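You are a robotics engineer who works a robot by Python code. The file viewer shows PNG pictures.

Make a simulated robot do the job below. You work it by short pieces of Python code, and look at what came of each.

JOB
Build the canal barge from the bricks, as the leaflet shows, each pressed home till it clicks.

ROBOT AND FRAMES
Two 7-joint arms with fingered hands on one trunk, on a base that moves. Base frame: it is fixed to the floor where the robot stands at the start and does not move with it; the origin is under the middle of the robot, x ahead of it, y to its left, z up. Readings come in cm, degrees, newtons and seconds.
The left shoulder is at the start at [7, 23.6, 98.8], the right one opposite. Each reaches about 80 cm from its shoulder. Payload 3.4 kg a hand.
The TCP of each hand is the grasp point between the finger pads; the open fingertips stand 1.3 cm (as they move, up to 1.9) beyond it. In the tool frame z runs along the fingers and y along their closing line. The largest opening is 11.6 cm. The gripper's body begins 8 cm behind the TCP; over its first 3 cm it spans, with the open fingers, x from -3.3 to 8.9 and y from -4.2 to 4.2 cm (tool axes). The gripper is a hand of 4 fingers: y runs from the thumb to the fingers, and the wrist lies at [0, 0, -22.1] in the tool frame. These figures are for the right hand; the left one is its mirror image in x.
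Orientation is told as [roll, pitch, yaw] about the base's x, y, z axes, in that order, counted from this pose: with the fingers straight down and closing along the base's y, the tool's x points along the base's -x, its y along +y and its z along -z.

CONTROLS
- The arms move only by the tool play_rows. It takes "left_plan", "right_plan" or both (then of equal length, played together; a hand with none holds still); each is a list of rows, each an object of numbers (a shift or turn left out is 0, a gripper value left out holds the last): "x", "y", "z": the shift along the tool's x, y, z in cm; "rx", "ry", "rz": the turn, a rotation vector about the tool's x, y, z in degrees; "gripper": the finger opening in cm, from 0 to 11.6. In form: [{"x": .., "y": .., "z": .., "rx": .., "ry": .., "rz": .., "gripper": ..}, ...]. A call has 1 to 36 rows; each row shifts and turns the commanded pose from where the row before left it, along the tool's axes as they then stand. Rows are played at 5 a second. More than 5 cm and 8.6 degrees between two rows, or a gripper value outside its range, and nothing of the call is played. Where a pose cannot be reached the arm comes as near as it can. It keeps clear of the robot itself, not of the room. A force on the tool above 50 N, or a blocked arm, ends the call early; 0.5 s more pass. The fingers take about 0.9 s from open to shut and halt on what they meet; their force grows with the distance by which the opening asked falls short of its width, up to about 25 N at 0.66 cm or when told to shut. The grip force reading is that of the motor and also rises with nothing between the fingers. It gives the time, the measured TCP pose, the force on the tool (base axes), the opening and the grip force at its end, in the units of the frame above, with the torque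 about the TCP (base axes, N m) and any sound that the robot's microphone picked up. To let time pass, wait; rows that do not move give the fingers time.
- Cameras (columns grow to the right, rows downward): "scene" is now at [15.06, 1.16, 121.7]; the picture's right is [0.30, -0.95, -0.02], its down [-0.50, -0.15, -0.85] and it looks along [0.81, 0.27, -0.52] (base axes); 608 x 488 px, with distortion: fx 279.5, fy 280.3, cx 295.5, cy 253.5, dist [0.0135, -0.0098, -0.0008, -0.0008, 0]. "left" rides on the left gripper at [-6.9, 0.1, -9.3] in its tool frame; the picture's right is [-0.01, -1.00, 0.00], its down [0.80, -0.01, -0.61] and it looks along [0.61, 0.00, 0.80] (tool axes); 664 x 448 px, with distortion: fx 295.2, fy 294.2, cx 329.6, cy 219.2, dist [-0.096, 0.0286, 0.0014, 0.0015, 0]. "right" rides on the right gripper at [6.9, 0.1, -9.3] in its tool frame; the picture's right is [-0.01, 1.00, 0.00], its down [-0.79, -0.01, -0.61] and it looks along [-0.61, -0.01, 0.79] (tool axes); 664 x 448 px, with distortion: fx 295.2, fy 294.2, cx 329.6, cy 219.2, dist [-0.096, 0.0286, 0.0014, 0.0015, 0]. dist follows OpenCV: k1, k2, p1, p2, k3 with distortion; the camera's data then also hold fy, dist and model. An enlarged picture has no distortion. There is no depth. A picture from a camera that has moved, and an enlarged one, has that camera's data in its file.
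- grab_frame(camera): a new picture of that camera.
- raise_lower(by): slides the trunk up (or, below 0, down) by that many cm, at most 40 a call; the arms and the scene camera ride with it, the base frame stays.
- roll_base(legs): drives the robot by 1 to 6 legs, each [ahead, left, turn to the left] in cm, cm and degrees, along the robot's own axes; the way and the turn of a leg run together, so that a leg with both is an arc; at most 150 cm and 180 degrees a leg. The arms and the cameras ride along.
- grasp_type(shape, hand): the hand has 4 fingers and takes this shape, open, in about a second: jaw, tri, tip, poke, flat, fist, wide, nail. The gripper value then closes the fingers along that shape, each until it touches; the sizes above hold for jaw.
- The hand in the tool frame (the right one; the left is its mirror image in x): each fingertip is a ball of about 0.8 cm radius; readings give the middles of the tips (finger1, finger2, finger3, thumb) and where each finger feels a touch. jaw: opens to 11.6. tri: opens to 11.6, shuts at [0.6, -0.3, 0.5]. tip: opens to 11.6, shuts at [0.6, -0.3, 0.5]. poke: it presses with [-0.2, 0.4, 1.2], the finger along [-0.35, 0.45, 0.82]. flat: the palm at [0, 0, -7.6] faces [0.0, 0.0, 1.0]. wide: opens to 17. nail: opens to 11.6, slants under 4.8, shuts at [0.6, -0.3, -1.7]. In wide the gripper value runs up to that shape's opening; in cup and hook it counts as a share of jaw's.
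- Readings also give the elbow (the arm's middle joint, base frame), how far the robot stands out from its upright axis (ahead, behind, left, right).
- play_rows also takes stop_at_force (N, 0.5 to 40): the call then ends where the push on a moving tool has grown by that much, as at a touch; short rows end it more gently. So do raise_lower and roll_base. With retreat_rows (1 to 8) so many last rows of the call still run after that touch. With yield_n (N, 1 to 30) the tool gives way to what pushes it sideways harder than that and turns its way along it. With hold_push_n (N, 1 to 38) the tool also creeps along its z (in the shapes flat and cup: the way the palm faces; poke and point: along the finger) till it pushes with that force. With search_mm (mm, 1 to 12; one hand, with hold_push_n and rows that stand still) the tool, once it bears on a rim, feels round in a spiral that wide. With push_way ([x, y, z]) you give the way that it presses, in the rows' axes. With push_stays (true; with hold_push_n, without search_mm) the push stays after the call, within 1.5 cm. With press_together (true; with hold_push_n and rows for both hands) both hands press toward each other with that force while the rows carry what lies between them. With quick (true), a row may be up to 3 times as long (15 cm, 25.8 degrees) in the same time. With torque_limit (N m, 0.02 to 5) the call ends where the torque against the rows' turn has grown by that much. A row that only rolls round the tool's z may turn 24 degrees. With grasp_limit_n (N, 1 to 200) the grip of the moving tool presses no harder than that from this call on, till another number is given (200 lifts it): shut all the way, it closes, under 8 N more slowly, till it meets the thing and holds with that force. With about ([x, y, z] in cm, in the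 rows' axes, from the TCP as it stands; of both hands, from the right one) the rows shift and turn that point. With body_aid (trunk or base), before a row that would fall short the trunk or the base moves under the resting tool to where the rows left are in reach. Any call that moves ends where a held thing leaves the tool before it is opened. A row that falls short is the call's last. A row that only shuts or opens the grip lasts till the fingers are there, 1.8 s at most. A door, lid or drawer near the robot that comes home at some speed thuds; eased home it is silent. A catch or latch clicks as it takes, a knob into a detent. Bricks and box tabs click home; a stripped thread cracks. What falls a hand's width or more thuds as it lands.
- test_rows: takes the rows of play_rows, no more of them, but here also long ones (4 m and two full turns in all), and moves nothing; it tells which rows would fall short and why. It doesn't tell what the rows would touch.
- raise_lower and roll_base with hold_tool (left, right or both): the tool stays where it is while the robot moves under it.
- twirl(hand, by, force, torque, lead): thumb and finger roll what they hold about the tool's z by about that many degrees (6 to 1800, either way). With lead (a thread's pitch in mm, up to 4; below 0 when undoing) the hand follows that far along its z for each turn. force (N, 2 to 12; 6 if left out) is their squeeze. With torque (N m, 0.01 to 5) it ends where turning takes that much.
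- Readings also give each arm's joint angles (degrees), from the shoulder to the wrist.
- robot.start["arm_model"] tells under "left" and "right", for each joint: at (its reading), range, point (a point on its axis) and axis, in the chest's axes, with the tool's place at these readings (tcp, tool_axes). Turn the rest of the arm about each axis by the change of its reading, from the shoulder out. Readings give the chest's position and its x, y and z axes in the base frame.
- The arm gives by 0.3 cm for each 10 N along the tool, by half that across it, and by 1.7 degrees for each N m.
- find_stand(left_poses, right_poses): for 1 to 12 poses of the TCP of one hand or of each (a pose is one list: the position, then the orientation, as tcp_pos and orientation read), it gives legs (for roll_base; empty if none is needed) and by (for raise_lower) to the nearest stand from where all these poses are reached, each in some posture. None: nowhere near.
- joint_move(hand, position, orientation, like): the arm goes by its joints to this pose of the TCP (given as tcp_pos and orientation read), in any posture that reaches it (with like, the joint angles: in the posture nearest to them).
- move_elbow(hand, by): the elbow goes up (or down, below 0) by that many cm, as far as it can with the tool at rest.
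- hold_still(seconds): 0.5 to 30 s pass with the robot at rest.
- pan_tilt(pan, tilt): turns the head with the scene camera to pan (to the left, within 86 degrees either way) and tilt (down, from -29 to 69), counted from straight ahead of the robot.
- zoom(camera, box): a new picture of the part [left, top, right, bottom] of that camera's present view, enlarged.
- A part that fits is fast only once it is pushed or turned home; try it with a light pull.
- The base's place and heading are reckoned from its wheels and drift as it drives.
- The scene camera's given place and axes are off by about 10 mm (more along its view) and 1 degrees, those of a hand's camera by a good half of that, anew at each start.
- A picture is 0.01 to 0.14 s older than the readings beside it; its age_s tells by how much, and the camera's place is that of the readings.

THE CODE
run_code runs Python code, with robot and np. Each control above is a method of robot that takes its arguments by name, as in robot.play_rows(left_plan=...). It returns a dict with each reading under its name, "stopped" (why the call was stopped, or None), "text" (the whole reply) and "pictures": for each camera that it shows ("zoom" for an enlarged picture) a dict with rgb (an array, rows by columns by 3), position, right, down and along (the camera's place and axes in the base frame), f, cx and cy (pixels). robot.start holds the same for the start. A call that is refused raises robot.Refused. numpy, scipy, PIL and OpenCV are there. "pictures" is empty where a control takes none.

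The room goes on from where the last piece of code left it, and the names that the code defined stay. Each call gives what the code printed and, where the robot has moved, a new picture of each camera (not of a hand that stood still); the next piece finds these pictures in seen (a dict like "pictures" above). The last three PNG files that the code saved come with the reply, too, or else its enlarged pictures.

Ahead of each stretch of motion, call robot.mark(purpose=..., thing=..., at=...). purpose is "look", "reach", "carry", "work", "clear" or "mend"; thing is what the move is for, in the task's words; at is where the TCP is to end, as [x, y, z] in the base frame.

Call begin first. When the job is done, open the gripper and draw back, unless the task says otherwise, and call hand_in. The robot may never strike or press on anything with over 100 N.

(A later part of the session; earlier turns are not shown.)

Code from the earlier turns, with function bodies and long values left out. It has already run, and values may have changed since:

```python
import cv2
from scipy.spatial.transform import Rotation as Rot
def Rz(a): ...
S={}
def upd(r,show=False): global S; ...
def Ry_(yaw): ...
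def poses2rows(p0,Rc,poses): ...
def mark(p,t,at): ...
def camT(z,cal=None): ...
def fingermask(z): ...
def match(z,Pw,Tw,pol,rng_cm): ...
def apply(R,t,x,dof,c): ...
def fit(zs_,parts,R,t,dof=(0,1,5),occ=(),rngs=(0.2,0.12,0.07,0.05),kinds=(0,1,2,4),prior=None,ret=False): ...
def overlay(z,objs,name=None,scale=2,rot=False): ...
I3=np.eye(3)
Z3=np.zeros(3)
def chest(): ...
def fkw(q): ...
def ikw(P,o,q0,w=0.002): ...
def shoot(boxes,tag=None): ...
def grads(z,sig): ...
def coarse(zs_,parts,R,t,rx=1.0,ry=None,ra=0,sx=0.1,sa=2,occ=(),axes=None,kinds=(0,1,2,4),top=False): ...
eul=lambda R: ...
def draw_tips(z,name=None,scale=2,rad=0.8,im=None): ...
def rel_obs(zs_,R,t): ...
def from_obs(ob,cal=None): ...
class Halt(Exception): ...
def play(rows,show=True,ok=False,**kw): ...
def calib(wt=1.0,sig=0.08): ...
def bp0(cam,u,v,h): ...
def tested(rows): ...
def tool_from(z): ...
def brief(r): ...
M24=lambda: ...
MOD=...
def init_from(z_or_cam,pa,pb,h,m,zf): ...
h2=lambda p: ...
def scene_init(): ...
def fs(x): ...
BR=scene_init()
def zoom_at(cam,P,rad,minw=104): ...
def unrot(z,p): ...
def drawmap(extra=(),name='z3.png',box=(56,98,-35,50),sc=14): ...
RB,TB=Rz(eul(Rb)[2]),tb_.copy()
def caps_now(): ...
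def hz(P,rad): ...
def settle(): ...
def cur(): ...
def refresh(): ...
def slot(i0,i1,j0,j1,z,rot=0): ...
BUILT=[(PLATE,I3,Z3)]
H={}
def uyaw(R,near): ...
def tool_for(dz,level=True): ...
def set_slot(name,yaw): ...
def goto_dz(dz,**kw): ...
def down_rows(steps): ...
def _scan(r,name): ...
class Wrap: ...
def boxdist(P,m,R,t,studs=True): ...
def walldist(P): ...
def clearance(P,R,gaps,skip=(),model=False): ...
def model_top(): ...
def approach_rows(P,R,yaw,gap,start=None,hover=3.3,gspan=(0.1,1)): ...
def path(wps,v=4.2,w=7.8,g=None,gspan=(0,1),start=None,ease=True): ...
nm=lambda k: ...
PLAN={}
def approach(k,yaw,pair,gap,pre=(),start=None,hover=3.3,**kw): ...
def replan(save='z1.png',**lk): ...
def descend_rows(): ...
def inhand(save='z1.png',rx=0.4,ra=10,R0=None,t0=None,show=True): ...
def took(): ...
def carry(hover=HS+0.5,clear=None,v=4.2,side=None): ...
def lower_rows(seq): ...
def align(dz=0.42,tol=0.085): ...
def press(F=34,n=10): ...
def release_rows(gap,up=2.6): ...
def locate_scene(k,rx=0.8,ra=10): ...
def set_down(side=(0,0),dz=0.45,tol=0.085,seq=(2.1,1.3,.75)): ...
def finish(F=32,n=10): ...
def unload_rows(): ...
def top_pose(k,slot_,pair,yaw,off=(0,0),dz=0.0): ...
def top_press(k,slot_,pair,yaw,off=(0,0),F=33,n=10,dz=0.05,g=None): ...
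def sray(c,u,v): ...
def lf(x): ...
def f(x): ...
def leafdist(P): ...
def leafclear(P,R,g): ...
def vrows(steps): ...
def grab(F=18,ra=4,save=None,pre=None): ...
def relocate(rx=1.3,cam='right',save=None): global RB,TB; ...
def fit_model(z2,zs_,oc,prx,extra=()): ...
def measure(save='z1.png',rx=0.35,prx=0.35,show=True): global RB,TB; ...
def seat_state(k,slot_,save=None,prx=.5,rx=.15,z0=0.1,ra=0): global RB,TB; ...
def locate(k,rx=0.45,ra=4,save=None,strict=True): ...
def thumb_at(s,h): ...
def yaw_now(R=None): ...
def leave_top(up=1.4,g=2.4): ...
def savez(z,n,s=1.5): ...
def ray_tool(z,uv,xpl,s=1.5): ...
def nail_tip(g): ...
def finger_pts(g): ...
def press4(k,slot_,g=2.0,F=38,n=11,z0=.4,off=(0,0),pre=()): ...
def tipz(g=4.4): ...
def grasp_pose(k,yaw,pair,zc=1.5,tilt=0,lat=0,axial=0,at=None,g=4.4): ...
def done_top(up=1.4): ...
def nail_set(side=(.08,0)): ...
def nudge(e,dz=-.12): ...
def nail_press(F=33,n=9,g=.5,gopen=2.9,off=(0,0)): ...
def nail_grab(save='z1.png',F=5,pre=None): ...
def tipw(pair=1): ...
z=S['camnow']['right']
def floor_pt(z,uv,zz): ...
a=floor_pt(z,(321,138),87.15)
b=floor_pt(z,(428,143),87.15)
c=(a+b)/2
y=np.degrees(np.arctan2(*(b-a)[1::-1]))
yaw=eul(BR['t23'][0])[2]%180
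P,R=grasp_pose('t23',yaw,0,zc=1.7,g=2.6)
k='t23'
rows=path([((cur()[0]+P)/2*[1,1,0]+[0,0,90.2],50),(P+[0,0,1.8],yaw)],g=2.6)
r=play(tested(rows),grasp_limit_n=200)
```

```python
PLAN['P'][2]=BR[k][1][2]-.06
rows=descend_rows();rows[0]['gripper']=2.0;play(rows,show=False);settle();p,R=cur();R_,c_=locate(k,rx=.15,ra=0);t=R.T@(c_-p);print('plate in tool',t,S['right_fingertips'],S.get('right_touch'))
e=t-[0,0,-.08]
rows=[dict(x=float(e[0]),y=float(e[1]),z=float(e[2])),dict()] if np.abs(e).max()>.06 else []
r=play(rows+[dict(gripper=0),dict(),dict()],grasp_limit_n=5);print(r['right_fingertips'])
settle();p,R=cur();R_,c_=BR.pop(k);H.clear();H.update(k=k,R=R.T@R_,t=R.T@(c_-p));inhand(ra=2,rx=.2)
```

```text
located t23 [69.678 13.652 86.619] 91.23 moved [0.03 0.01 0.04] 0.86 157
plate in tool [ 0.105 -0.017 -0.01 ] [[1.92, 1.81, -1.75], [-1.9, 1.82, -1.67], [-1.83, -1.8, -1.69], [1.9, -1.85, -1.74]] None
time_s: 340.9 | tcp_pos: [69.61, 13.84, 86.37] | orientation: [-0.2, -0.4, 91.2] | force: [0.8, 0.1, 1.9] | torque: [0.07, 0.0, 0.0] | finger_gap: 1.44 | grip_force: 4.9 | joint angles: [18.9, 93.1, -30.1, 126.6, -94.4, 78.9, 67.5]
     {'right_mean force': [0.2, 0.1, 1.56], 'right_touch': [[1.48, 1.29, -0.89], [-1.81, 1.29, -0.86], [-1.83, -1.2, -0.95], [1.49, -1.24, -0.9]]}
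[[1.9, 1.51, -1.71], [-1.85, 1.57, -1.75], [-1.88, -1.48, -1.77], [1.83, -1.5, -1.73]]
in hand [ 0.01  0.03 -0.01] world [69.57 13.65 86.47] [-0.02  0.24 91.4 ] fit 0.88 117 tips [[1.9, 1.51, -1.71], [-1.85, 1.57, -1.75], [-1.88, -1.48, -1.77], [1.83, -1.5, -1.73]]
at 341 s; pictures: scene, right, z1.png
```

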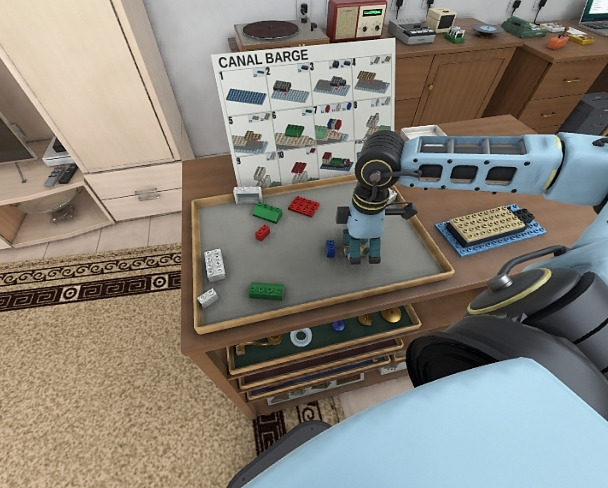

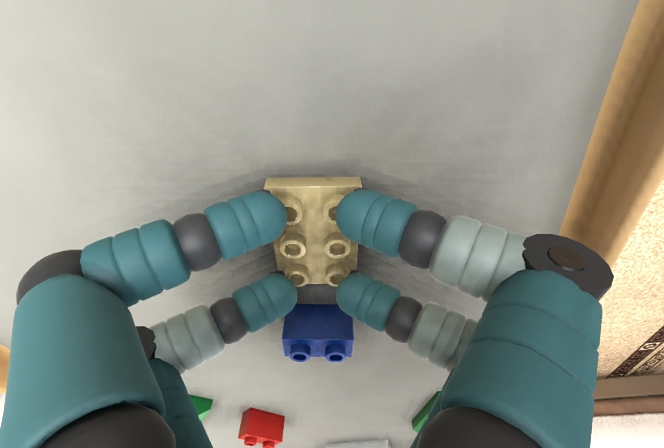

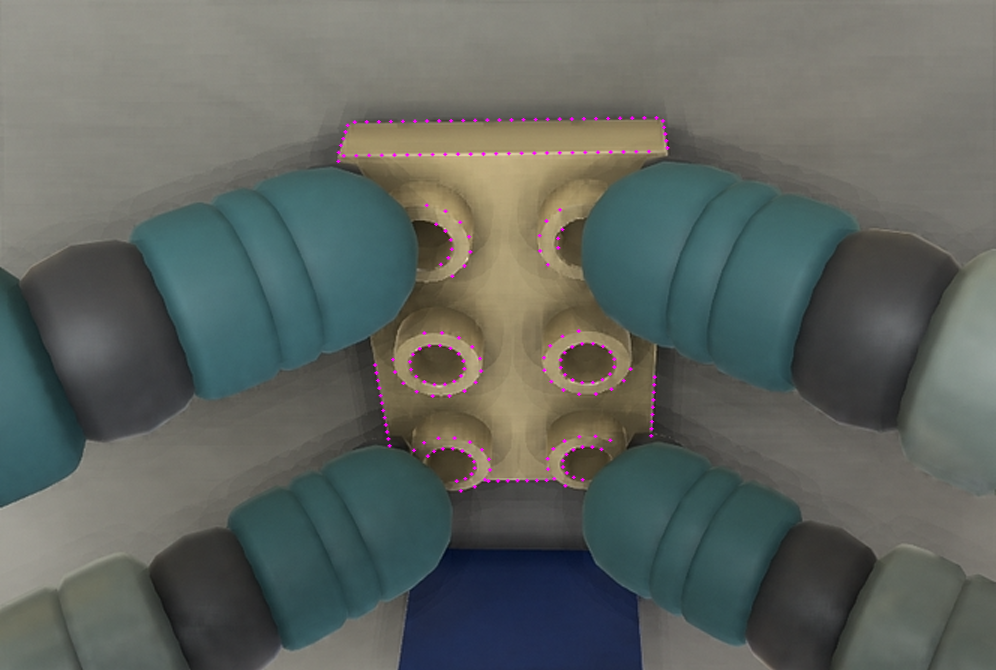

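```python
t0=H['t'].copy();mark('carry',nm(k),cur()[0]+[0,0,.8])
play(vrows([.3,.5,0,0,0]),grasp_limit_n=5);inhand(ra=2,rx=.3)
```

```text
time_s: 342.0 | tcp_pos: [69.64, 13.54, 87.29] | orientation: [-0.2, -0.3, 91.2] | force: [0.3, -0.1, 0.2] | torque: [0.02, -0.01, -0.01] | finger_gap: 1.44 | grip_force: 5.4 | joint angles: [19.5, 93.8, -29.5, 126.9, -93.3, 79.6, 67.4]
     {'right_mean force': [0.14, -0.44, -0.01], 'right_touch': [[1.48, 1.24, -0.93], [-1.73, 1.39, -0.85], [-1.71, -1.17, -0.88], [1.47, -1.25, -0.93]]}
in hand [-0.    0.04  0.01] world [69.59 13.62 87.16] [ 0.    0.73 91.35] fit 0.87 118 tips [[1.9, 1.51, -1.71], [-1.85, 1.57, -1.75], [-1.88, -1.48, -1.77], [1.83, -1.5, -1.73]]
at 342 s; pictures: scene, right, z1.png
```

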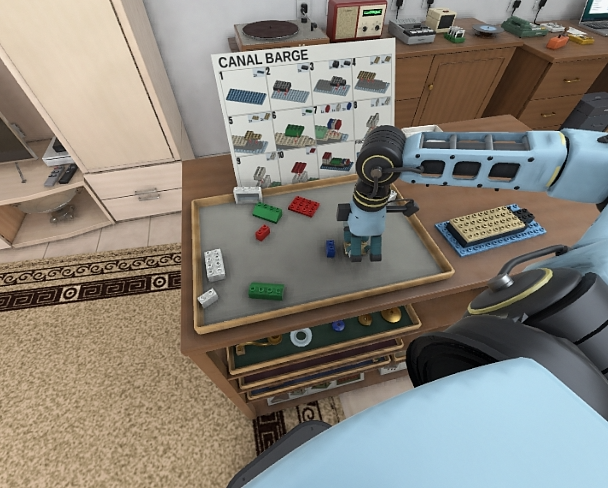

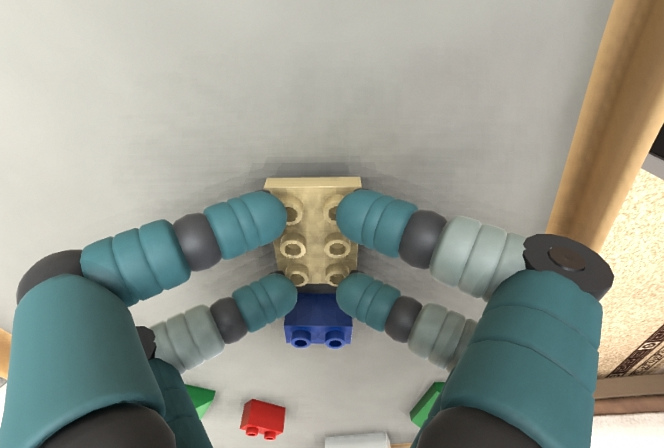

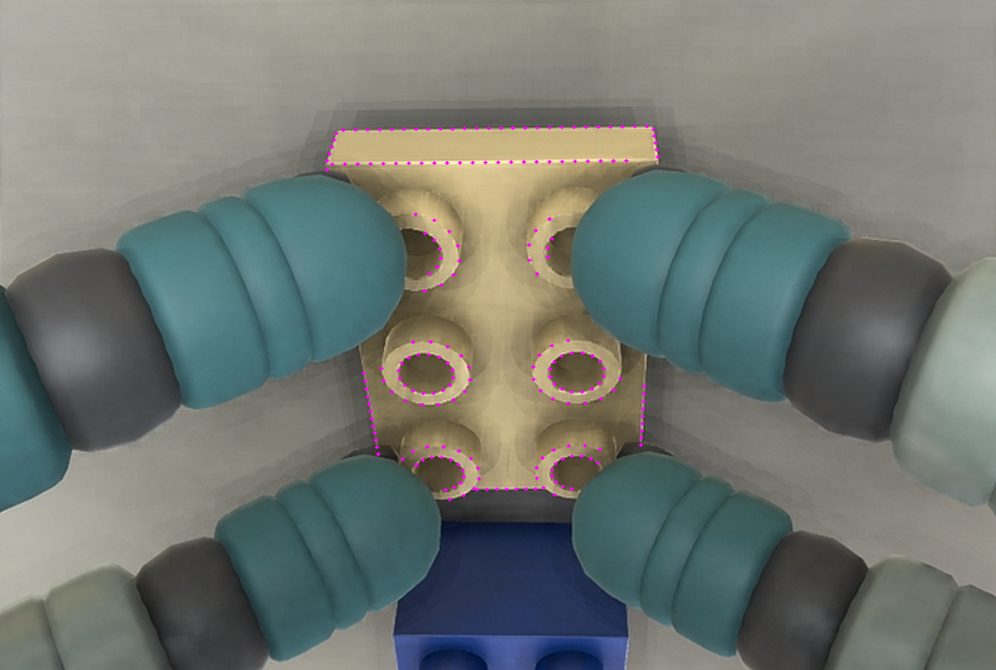

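```python
set_slot('T5',106)
carry(hover=1.35,v=3.4,clear=89.9,side=(.15,0,0))
inhand(save=None,ra=2);relocate(.9);measure()
```

```text
stopped: stopped in row 15 (right hand): the held thing left the tool; the commanded pose is now the measured one | time_s: 345.3 | tcp_pos: [76.71, -22.19, 91.68] | orientation: [0.0, -1.4, 105.4] | force: [-0.1, 1.5, -0.5] | torque: [-0.05, -0.02, 0.0] | finger_gap: 0.0 | grip_force: 2.1 | joint angles: [38.8, 117.6, -68.5, 76.4, -60.2, 71.9, -24.4]
Traceback (most recent call last):
  File "code144", line 2, in <module>
    carry(hover=1.35,v=3.4,clear=89.9,side=(.15,0,0))
    ~~~~~^^^^^^^^^^^^^^^^^^^^^^^^^^^^^^^^^^^^^^^^^^^^
  File "code58", line 13, in carry
    play(tested(rows))
    ~~~~^^^^^^^^^^^^^^
  File "code28", line 9, in play
    if short or (r['stopped'] and (not ok or 'left the tool' in r['stopped'])): raise Halt(str(r['stopped']))
                                                                                ^^^^^^^^^^^^^^^^^^^^^^^^^^^^^
Halt: stopped in row 15 (right hand): the held thing left the tool; the commanded pose is now the measured one
at 345 s; pictures: scene, right
```

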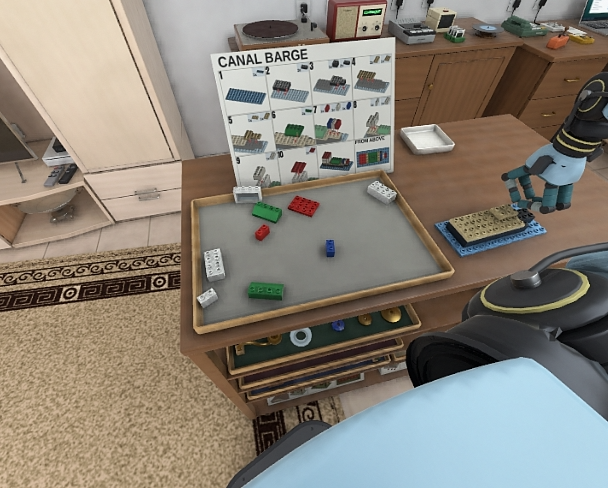

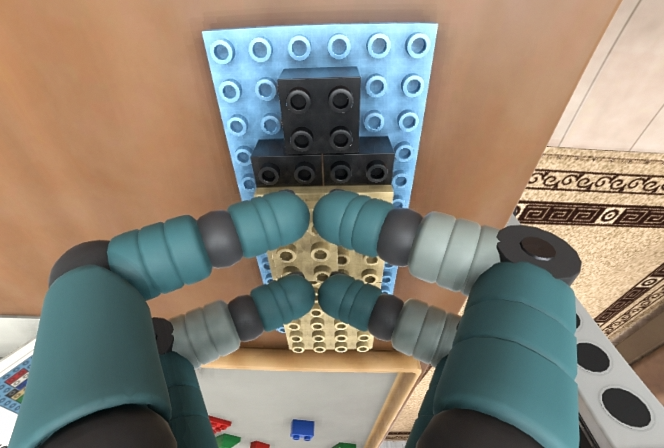

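```python
settle();C=TB+RB@np.array([2.5,0,3.8])
savez(zoom_at('scene',C,5),'z1.png');savez(hz(C,4.5),'z2.png')
```

```text
at 345 s; pictures: z1.png, z2.png
```

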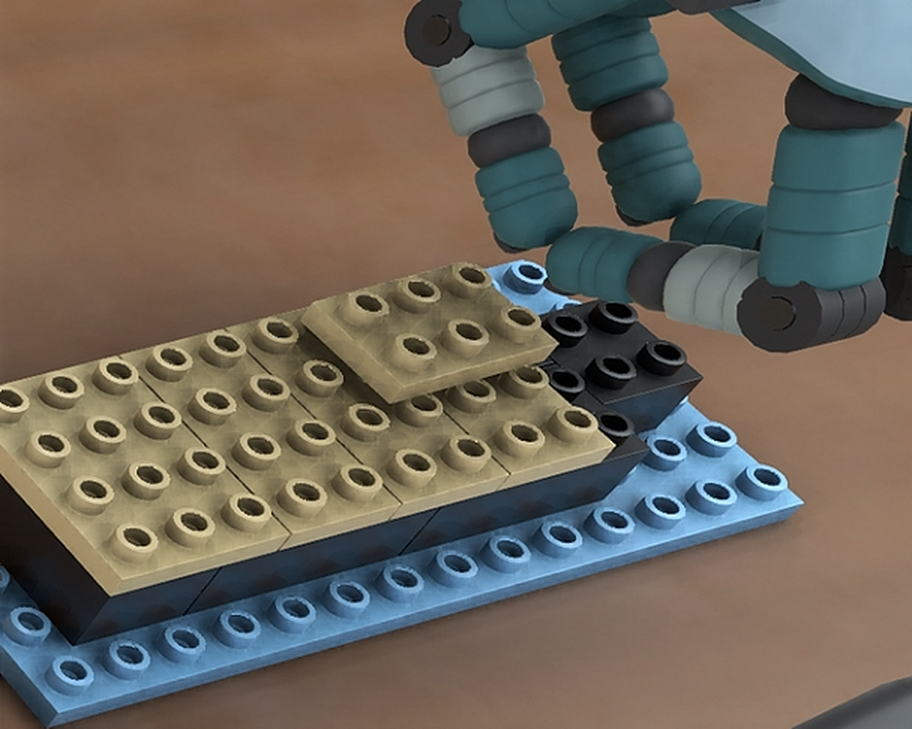

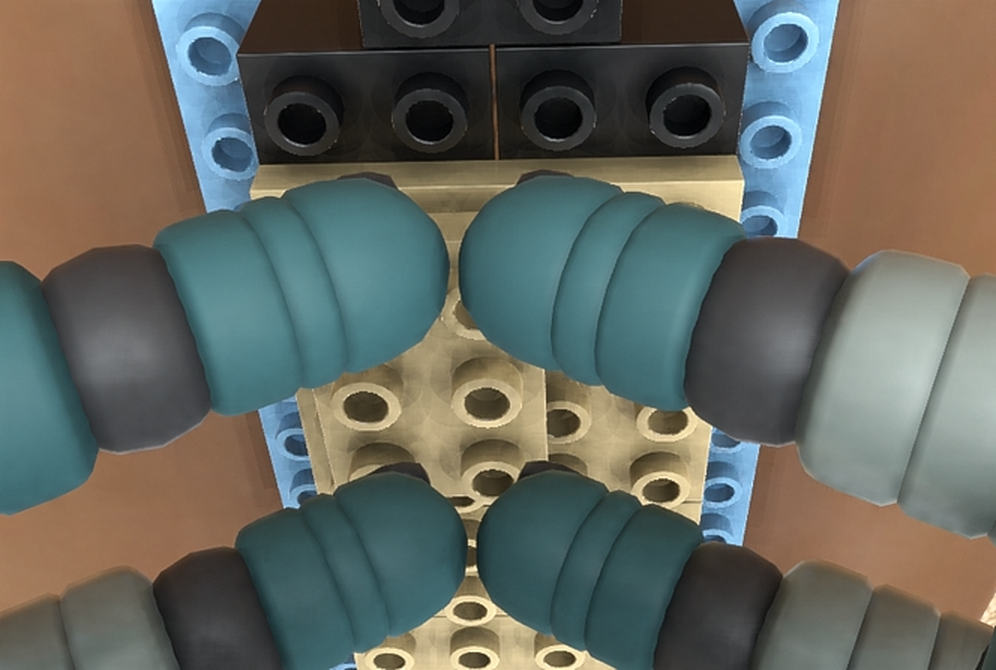

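```python
H_save=dict(H);k='t23';m=MOD[k]
z=zoom_at('scene',C,6);oc=[(mm,RB@Rl_,TB+RB@tl_) for mm,Rl_,tl_ in BUILT]
# model first (scene camera has its own offset), then the loose plate relative to it
Rm,tm,s2=coarse([z],BUILT,RB,TB,1.2,ra=1,sa=1,sx=.08);Rm,tm,i2=fit([z],BUILT,Rm,tm,dof=(0,1,5),rngs=(.15,.1,.07),kinds=(0,1))
Rh,th,s1=coarse([z],[(m,I3,Z3)],Rm,tm+Rm@[2.6,1.3,3.6],.8,ra=8,sa=2,sx=.08);Rh,th,i1=fit([z],[(m,I3,Z3)],Rh,th,dof=(0,1,5),rngs=(.15,.1,.07))
tl=Rm.T@(th-tm);Rl=Rm.T@Rh;print(tl,eul(Rl),i1['inl'],i2['inl']);overlay(z,[(m,Rh,th)],'z1.png',scale=1.5)
```

```text
[2.349 1.03  3.6  ] [-0.    0.    1.03] 0.59 0.4
at 345 s; pictures: z1.png
```

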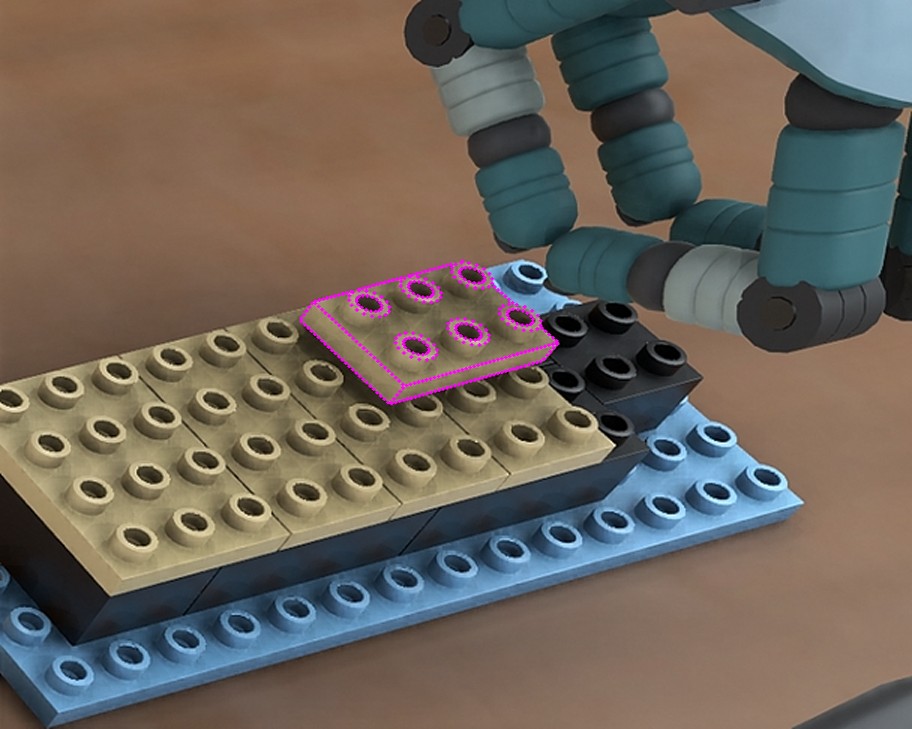

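```python
H.clear();LOOSE=(Rl,tl);c_=TB+RB@tl;yaw=eul(RB@Rl)[2]+180;Rt=Ry_(yaw);mark('mend',nm(k),c_)
p,R=cur();r=play(poses2rows(p,R,[(p+(c_+[0,0,.9]-p)*s_,Rt,2.1) for s_ in(.35,.75,1.)]),grasp_limit_n=200)
e,er=seat_state(k,LOOSE,save='z1.png',rx=.45,z0=0,ra=3,prx=.5);print(S['right_fingertips'])
```

```text
time_s: 346.5 | tcp_pos: [76.82, -19.68, 90.39] | orientation: [0.0, 0.0, 106.8] | force: [0.0, 0.0, 0.7] | torque: [-0.03, 0.02, -0.02] | finger_gap: 2.11 | grip_force: 0.0 | joint angles: [37.4, 118.2, -67.9, 83.0, -62.8, 68.2, -19.6]
plate [ 75.29 -17.72  86.06] [  0.01   0.11 -73.92] 0.67 1130 | brick vs slot [-0.022 -0.04   0.054] [-0.02 -0.19 -0.16] 0.86 178
[[1.87, 1.9, -1.71], [-1.9, 1.83, -1.77], [-1.95, -1.73, -1.62], [1.86, -1.87, -1.74]]
at 346 s; pictures: scene, right, z1.png
```

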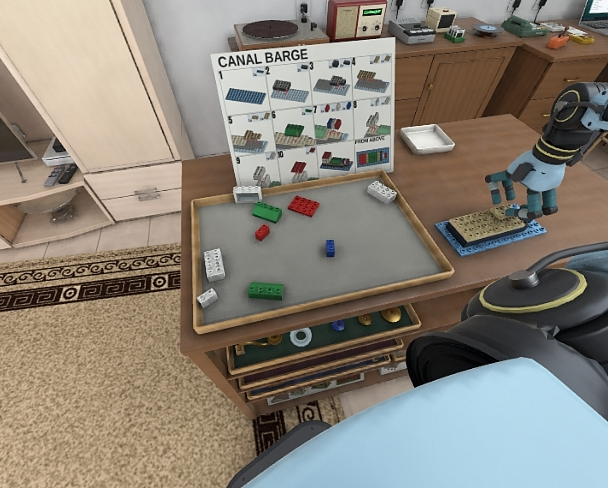

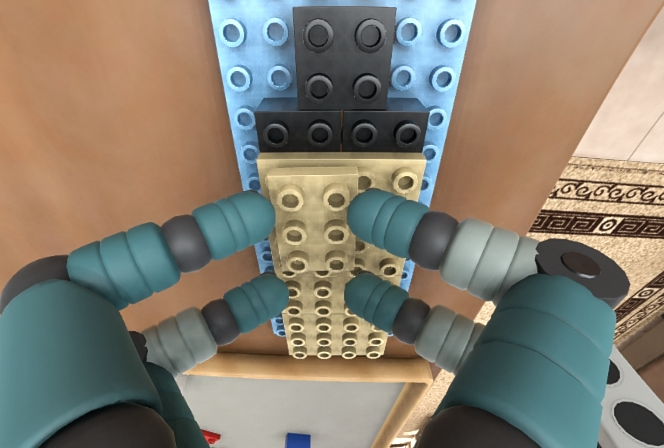

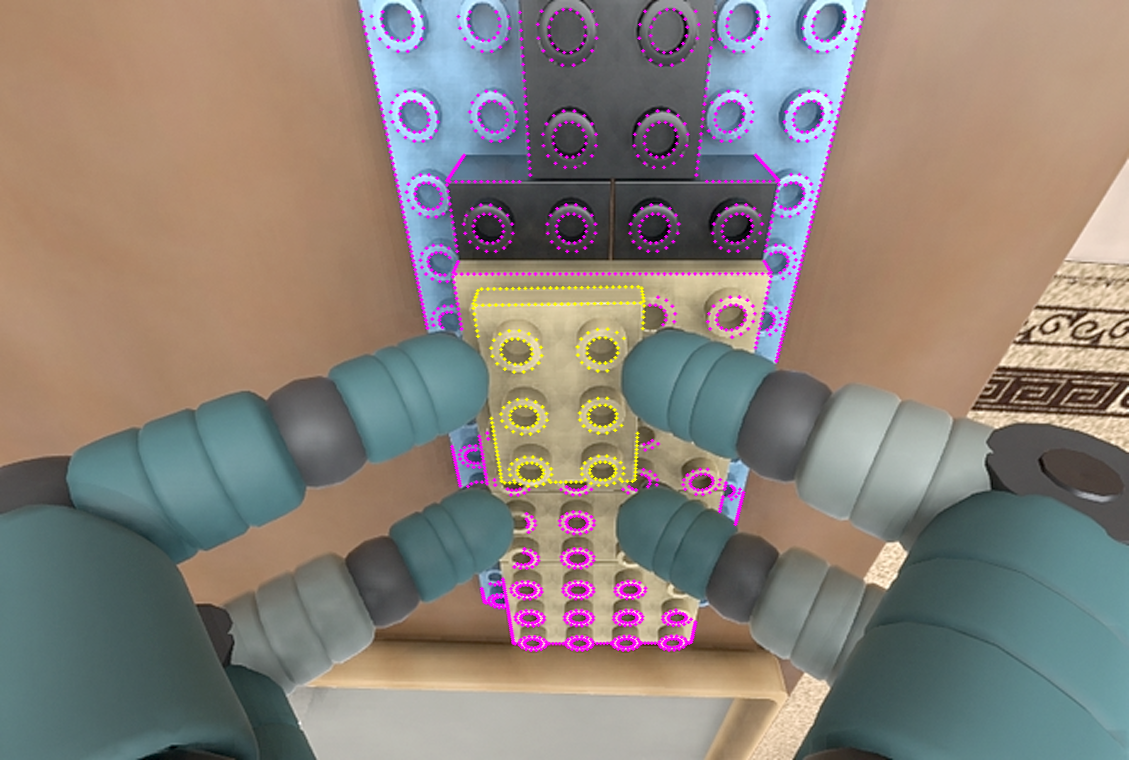

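```python
Rw=RB@Rot.from_rotvec(er,degrees=True).as_matrix()@LOOSE[0];cw=TB+RB@(LOOSE[1]+e*[1,1,.5]);Rt=Ry_(eul(Rw)[2]+180)
P=cw-Rt@np.array([.06,0,-.09]);p,R=cur()
play(poses2rows(p,R,[(P+[0,0,.4],Rt,None),(P+[0,0,.1],Rt,None),(P,Rt,None)]),show=False)
settle();p,R=cur();H.update(k=k,R=R.T@Rw,t=R.T@(cw-p));inhand(save=None,ra=0,rx=.15)
d=H['t']-[.06,0,-.09]
rows=[dict(x=float(d[0]),y=float(d[1]),z=float(d[2])),dict()] if np.abs(d).max()>.06 else []
r=play(rows+[dict(gripper=0),dict(),dict()],grasp_limit_n=4);inhand(ra=2,rx=.2);set_slot('T5',106);measure(None)
```

```text
in hand [ 0.01 -0.01 -0.06] world [ 76.75 -19.77  89.66] [ -0.2    0.04 -73.1 ] fit 0.87 153 tips [[1.87, 1.9, -1.71], [-1.9, 1.83, -1.77], [-1.95, -1.73, -1.62], [1.86, -1.87, -1.74]]
time_s: 348.6 | tcp_pos: [76.81, -19.72, 89.69] | orientation: [0.0, -0.1, 106.8] | force: [0.1, 0.1, 2.6] | torque: [0.0, 0.0, 0.0] | finger_gap: 1.46 | grip_force: 4.0 | joint angles: [37.4, 117.5, -68.8, 82.8, -62.8, 67.1, -19.8]
     {'right_mean force': [0.17, -0.03, 1.8], 'right_touch': [[1.48, 1.16, -0.99], [-1.87, 1.18, -0.94], [-1.74, -1.2, -0.97], [1.53, -1.32, -0.86]]}
in hand [-0.02  0.03 -0.01] world [ 76.71 -19.76  89.66] [ -0.07   0.05 -73.26] fit 0.84 111 tips [[1.9, 1.44, -1.66], [-1.87, 1.51, -1.8], [-1.9, -1.44, -1.88], [1.93, -1.48, -1.9]]
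in hand [-0.    0.03 -0.02] fit 0.82 109 | plate [ 75.14 -17.83  86.04] [ -0.2    0.07 -73.94] fit 0.59 1020
  brick vs slot: shift [-4.901  0.96   1.082] turn [ 0.1  -0.17  0.71]
at 349 s; pictures: scene, right, z1.png
```

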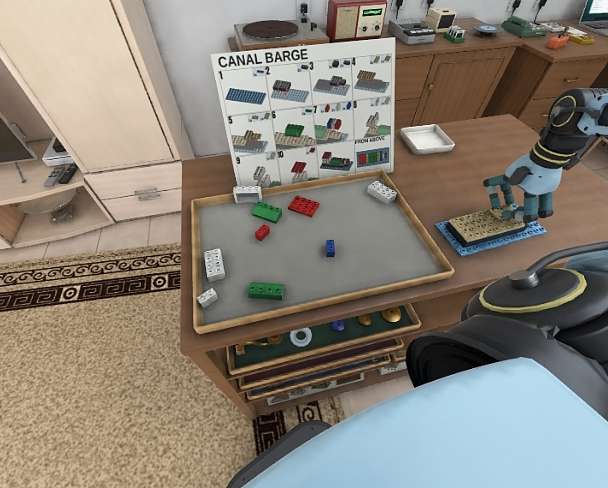

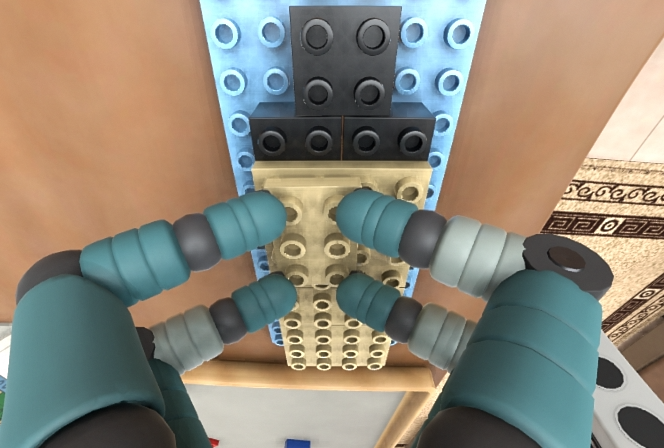

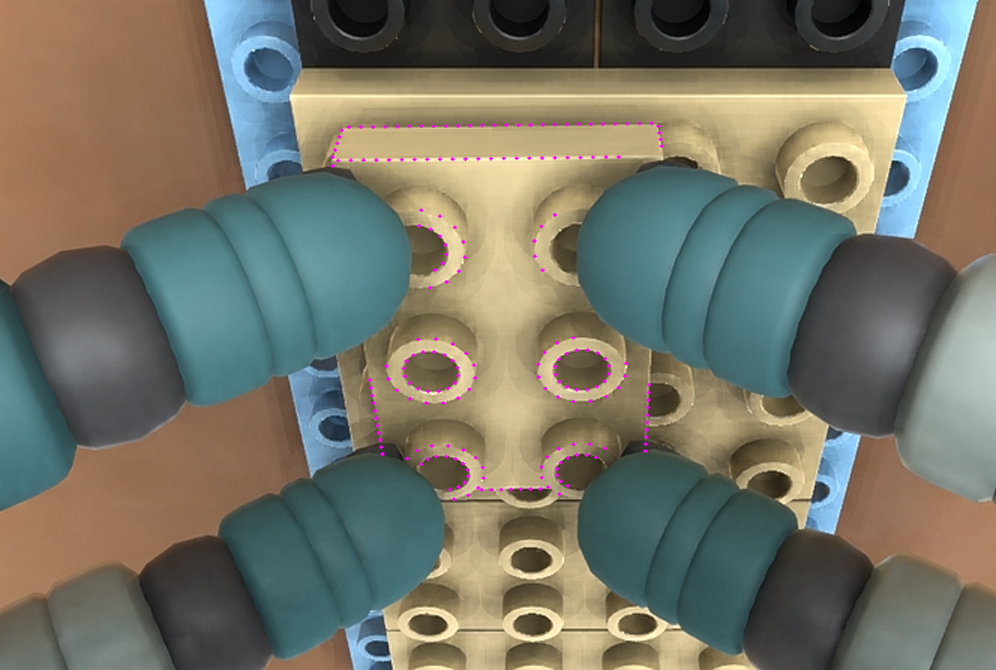

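```python
mark('carry',nm(k),tool_for(.4)[0])
seq=[(1.4,(-4.9,.96)),(1.6,(-4.3,.8)),(1.6,(-2.8,.45)),(1.55,(-1.2,.15)),(1.4,(-.1,0)),(1.15,(.16,0)),(.75,(.12,0)),(.42,(.06,0))]
try: play(lower_rows(seq))
except Halt as ex: print('HALT',ex)
e,er=seat_state(k,H['slot'],save='z1.png',rx=.3,z0=.4,ra=2)
```

```text
time_s: 350.6 | tcp_pos: [77.38, -24.69, 88.95] | orientation: [0.0, -0.1, 106.3] | force: [0.5, -0.1, 4.6] | torque: [0.03, -0.01, 0.03] | finger_gap: 1.49 | grip_force: 3.9 | joint angles: [37.8, 112.9, -71.7, 69.2, -60.1, 69.2, -29.5]
     {'right_touch': [[1.44, 1.24, -0.84], [-1.7, 1.14, -0.96], [-1.86, -1.34, -0.98], [1.49, -1.26, -0.97]]}
plate [ 75.07 -17.72  85.94] [ -0.1    0.09 -73.76] 0.56 1267 | brick vs slot [0.044 0.128 0.445] [-0.37 -0.29  0.15] 0.86 110
at 351 s; pictures: scene, right, z1.png
```

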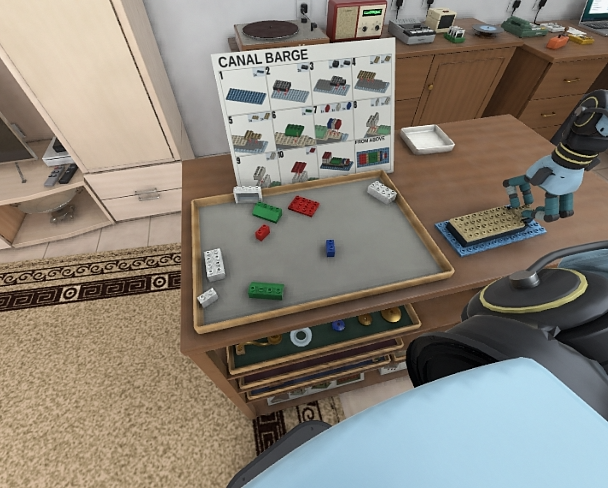

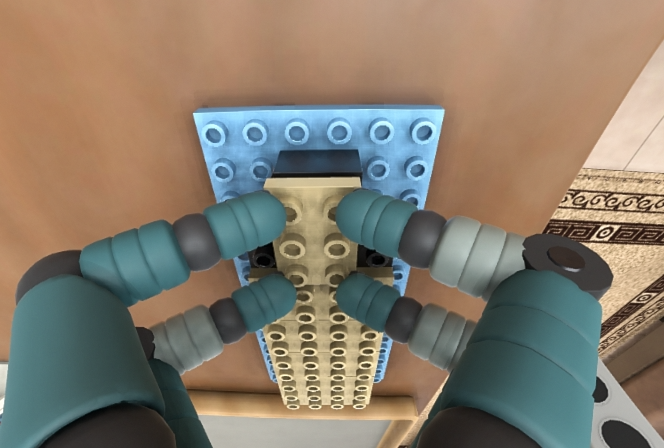

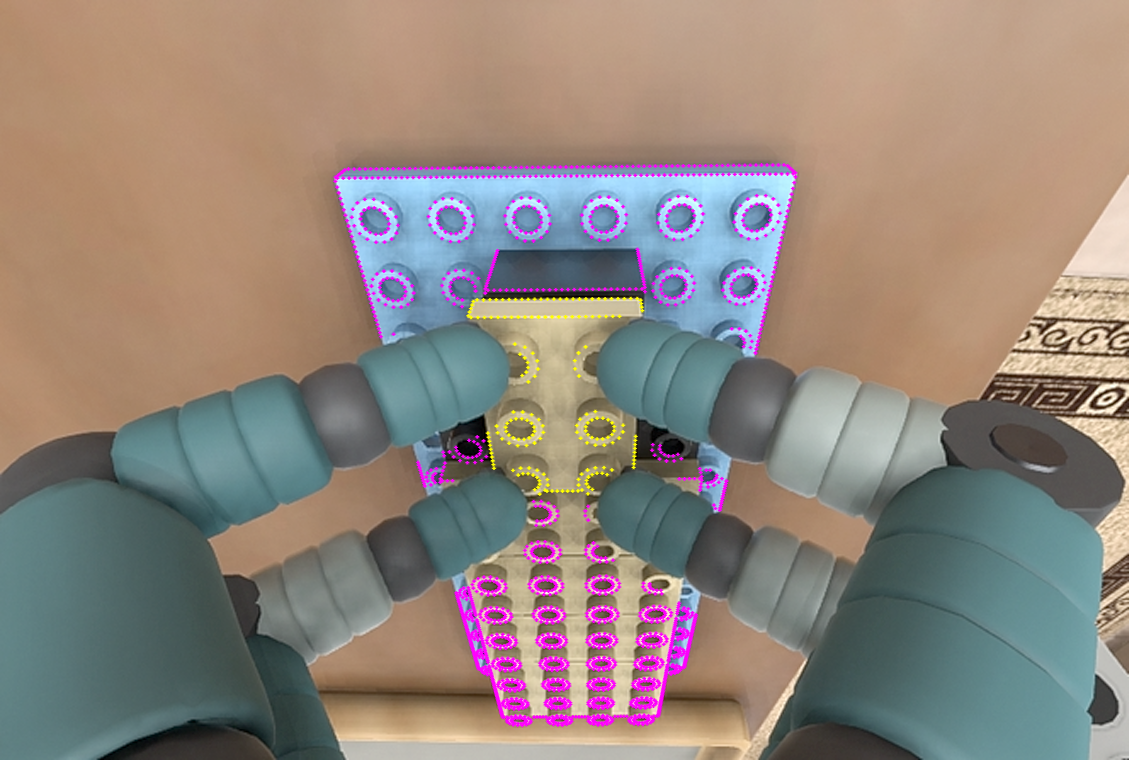

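```python
p,R=cur();sh=RB@np.array([-e[0]*.7,-e[1],0])
play(poses2rows(p,R,[(p+[0,0,.14]+sh*.4,R,None),(p+sh+[0,0,.14],R,None),(p+sh-[0,0,.0],R,None)]))
e,er=seat_state(k,H['slot'],save='z1.png',rx=.2,z0=.38,ra=0)
if np.abs(e[:2]).max()<.07:
    mark('work',nm(k),cur()[0]-[0,0,.4]);r=play([dict()]*9,hold_push_n=26,ok=True);print(r.get('heard'),S['right_fingertips'])
    e,er=seat_state(k,H['slot'],save='z1.png',rx=.2,z0=.05,ra=0);savez(zoom_at('scene',TB+RB@H['slot'][1],5),'z2.png')
```

```text
time_s: 351.4 | tcp_pos: [77.21, -24.72, 88.86] | orientation: [0.0, -0.2, 106.3] | force: [0.7, 0.1, 1.7] | torque: [0.0, 0.04, -0.04] | finger_gap: 1.49 | grip_force: 4.3 | joint angles: [37.9, 113.4, -72.0, 69.9, -59.9, 68.9, -29.4]
     {'right_touch': [[1.5, 1.2, -0.91], [-1.81, 1.3, -0.82], [-1.79, -1.3, -0.87], [1.57, -1.29, -0.88]]}
plate [ 75.08 -17.82  86.11] [ -0.07   0.09 -73.71] 0.57 1251 | brick vs slot [ 0.011 -0.005  0.358] [-0.15 -0.56  0.05] 0.87 115
time_s: 353.4 | tcp_pos: [77.08, -24.61, 88.4] | orientation: [-0.4, 0.0, 106.2] | force: [0.8, -0.7, 25.6] | torque: [0.11, 0.04, 0.01] | finger_gap: 1.69 | grip_force: 3.9 | joint angles: [37.8, 112.5, -72.9, 69.1, -59.5, 67.7, -29.8]
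     {'right_mean force': [0.56, -0.49, 14.84], 'right_touch': [[1.42, 1.19, -1.14], [-1.87, 1.19, -1.11], [-1.79, -1.24, -1.1], [1.54, -1.23, -0.96]], 'heard': 'click'}
click [[1.93, 1.47, -1.8], [-1.89, 1.45, -1.96], [-1.94, -1.59, -1.89], [1.88, -1.62, -1.79]]
plate [ 75.06 -17.69  86.02] [  0.     0.04 -73.59] 0.55 1317 | brick vs slot [ 0.022 -0.004  0.034] [ 0.03 -0.49  0.06] 0.8 109
at 353 s; pictures: scene, right, left, z1.png, z2.png
```

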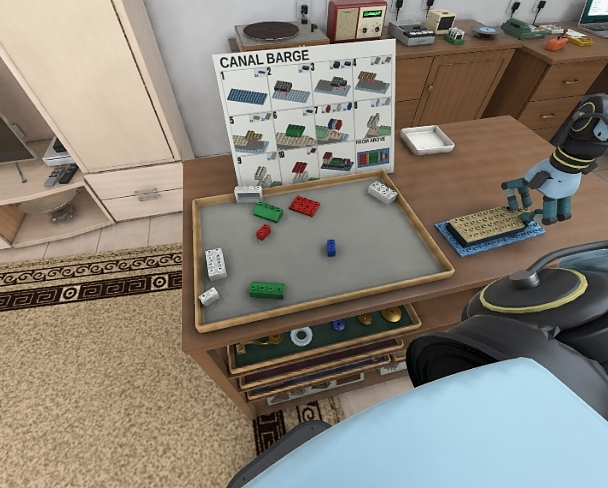

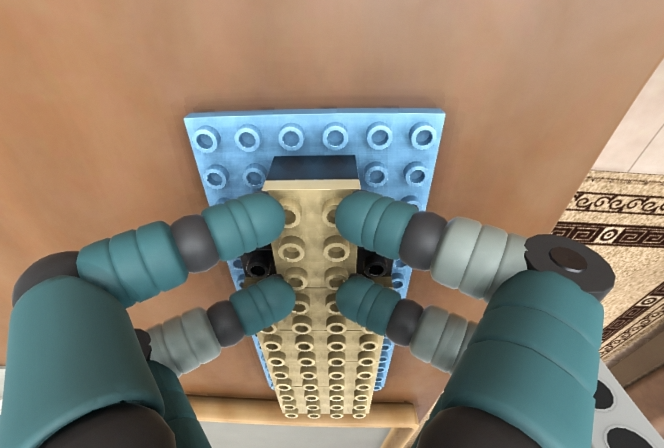

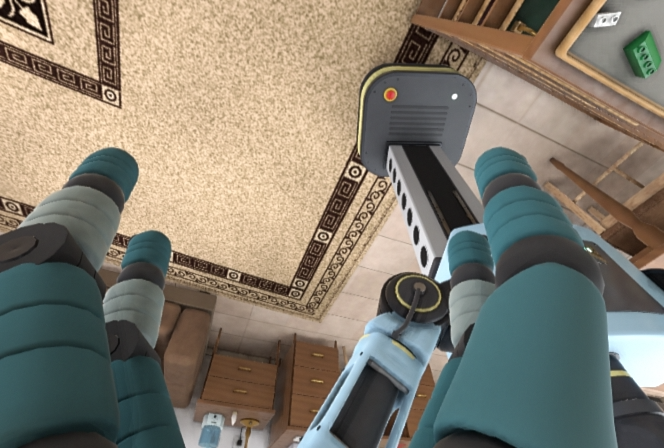

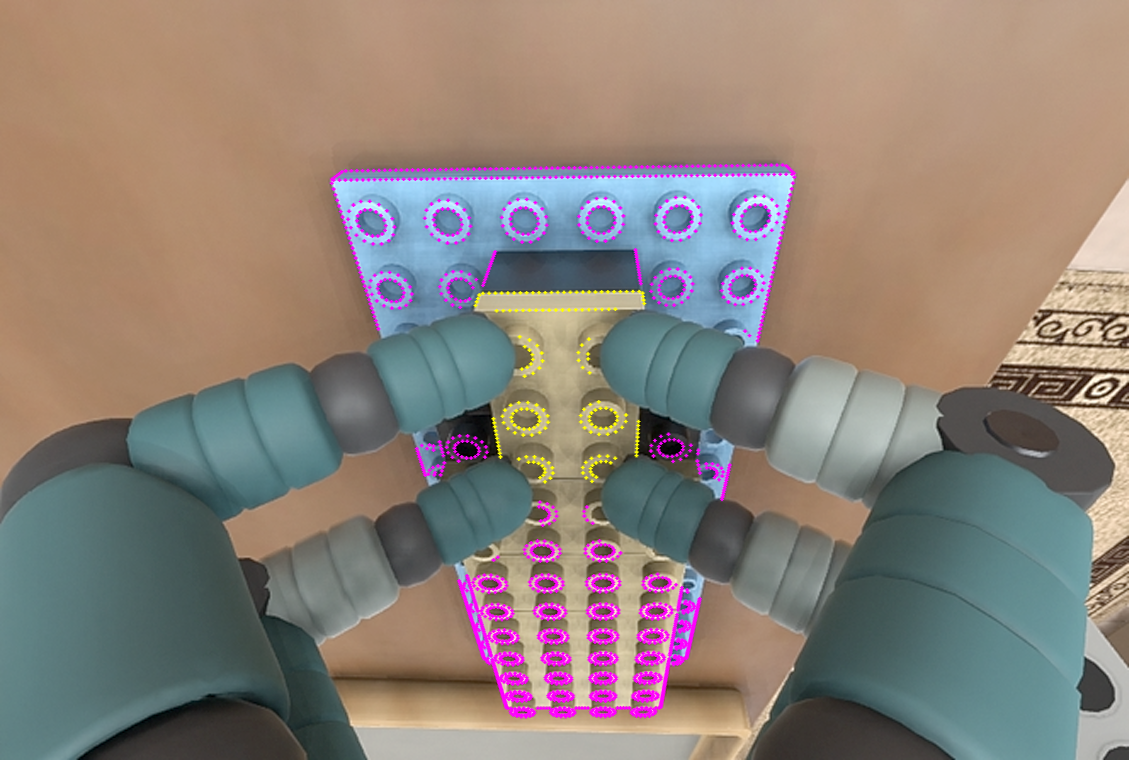

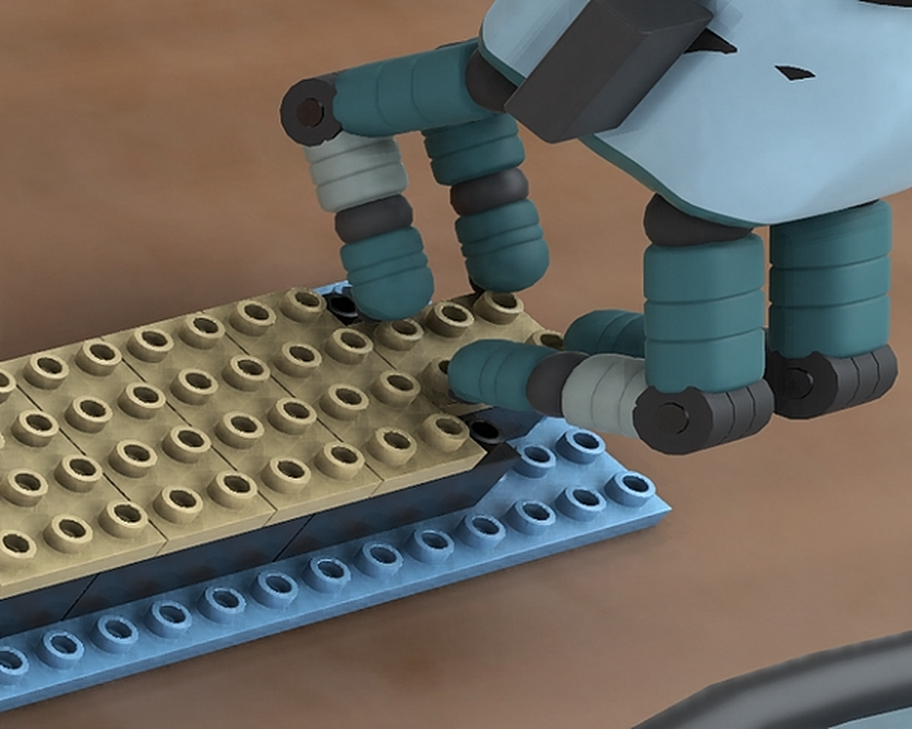

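```python
print(MOD['g1'])
p,R=cur();BUILT.append((MOD[H['k']],)+H['slot']);H.clear();mark('clear',nm('t23'),p+[0,0,3.6])
u=S['right_contact_force'][2]*.04
rows=down_rows([-u*.6,-u*.4])+[dict(gripper=2.4)]+down_rows([-.8,-1.5,-1.3]);play(rows,grasp_limit_n=200)
r=upd(robot.grasp_type(shape='jaw',hand='right'));print(r['right_shape'],r['right_finger_gap'])
for kk,yw in(('g2',174),('g1',154)):
    P,R=grasp_pose(kk,yw,1,zc=1.5);print(kk,P,clearance(P,R,[7.4]),clearance(P,R,[7.4,0],skip=(kk,)))
approach('g2',174,1,7.4,zc=1.5);replan(strict=False)
```

```text
{'n': (4, 2), 'h': 1.92, 'slope': True}
time_s: 356.0 | tcp_pos: [77.2, -24.64, 91.51] | orientation: [0.0, -0.1, 106.3] | force: [0.2, -0.1, 0.2] | torque: [0.02, 0.03, 0.0] | finger_gap: 2.36 | grip_force: 0.0 | joint angles: [37.1, 115.6, -68.6, 70.4, -59.9, 72.1, -29.2]
jaw 11.49
g2 [57.91  32.331 88.38 ] {'wall': -0.8, 'g2': 0.53, 'w12': 3.92} {'wall': -0.8, 'g2': 0.53, 'w12': 3.92}
g1 [79.356 33.79  88.38 ] {'g1': 0.53, 'r12': 0.95, 'win': 1.0, 'r34': 2.78} {'r12': 0.23, 'g1': 0.53, 'win': 1.0, 'r34': 2.78}
time_s: 360.9 | tcp_pos: [57.87, 32.55, 91.95] | orientation: [0.1, 0.0, 174.1] | force: [-0.7, 0.0, 0.4] | torque: [0.0, 0.03, 0.01] | finger_gap: 7.4 | grip_force: 0.0 | joint angles: [64.1, 46.1, -63.0, 128.8, -99.5, 106.9, 25.9]
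located g2 [60.157 32.195 86.45 ] 83.61 moved [0.01 0.1  0.05] 0.68 157
clearance {'wall': -0.8, 'g2': 0.53, 'w12': 3.8}
at 361 s; pictures: scene, right, z1.png
```

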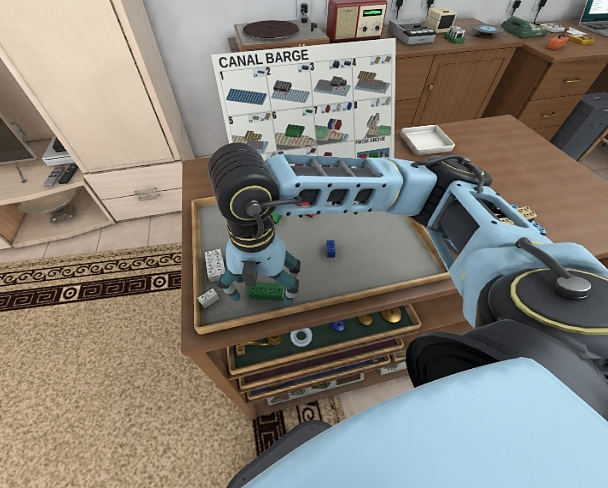

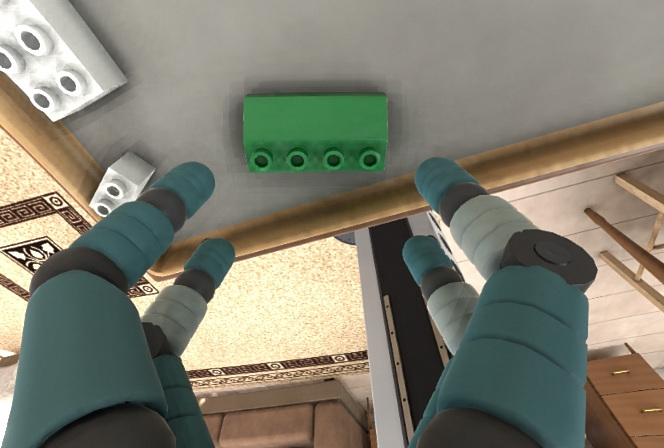

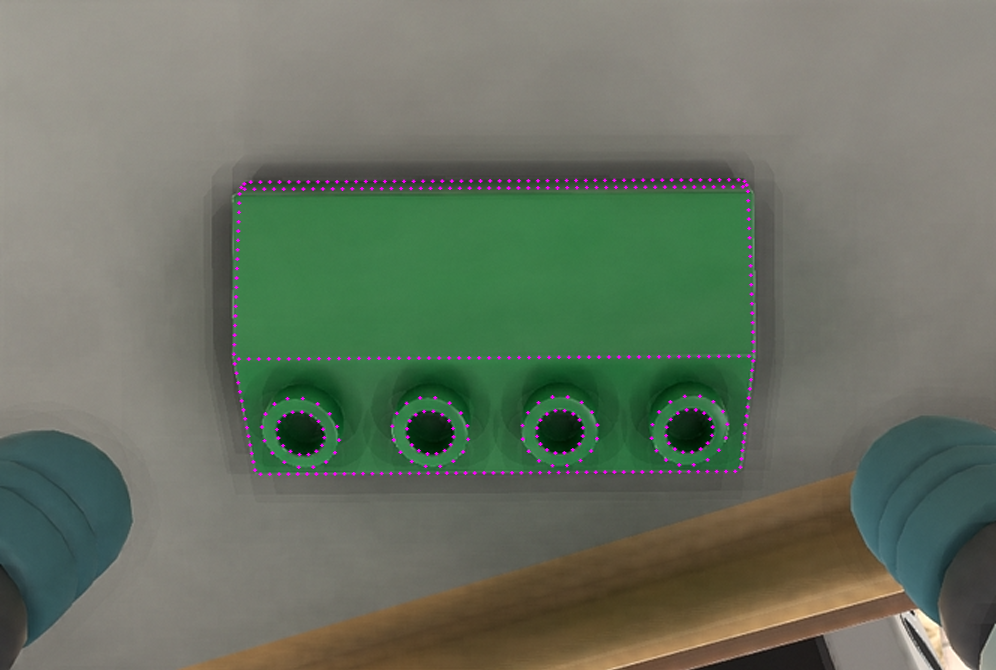

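```python
P,R=grasp_pose('g2',173.6,-1,zc=1.55);print(P,clearance(P,R,[7.4,0],skip=('g2',)))
names=[n for n,v in list(globals().items()) if callable(v) and hasattr(v,'__code__') and 'slope' in str(v.__code__.co_consts)];print(names)
```

```text
[61.698 32.022 88.48 ] {'g2': 0.53, 'wall': 2.47, 'w1': 3.45, 'w12': 3.89}
['studs_of', 'model_edges', 'scene_init', 'fs', 'set_slot', 'boxdist', 'grasp_pose']
at 361 s; pictures: none, as the robot has not moved
```

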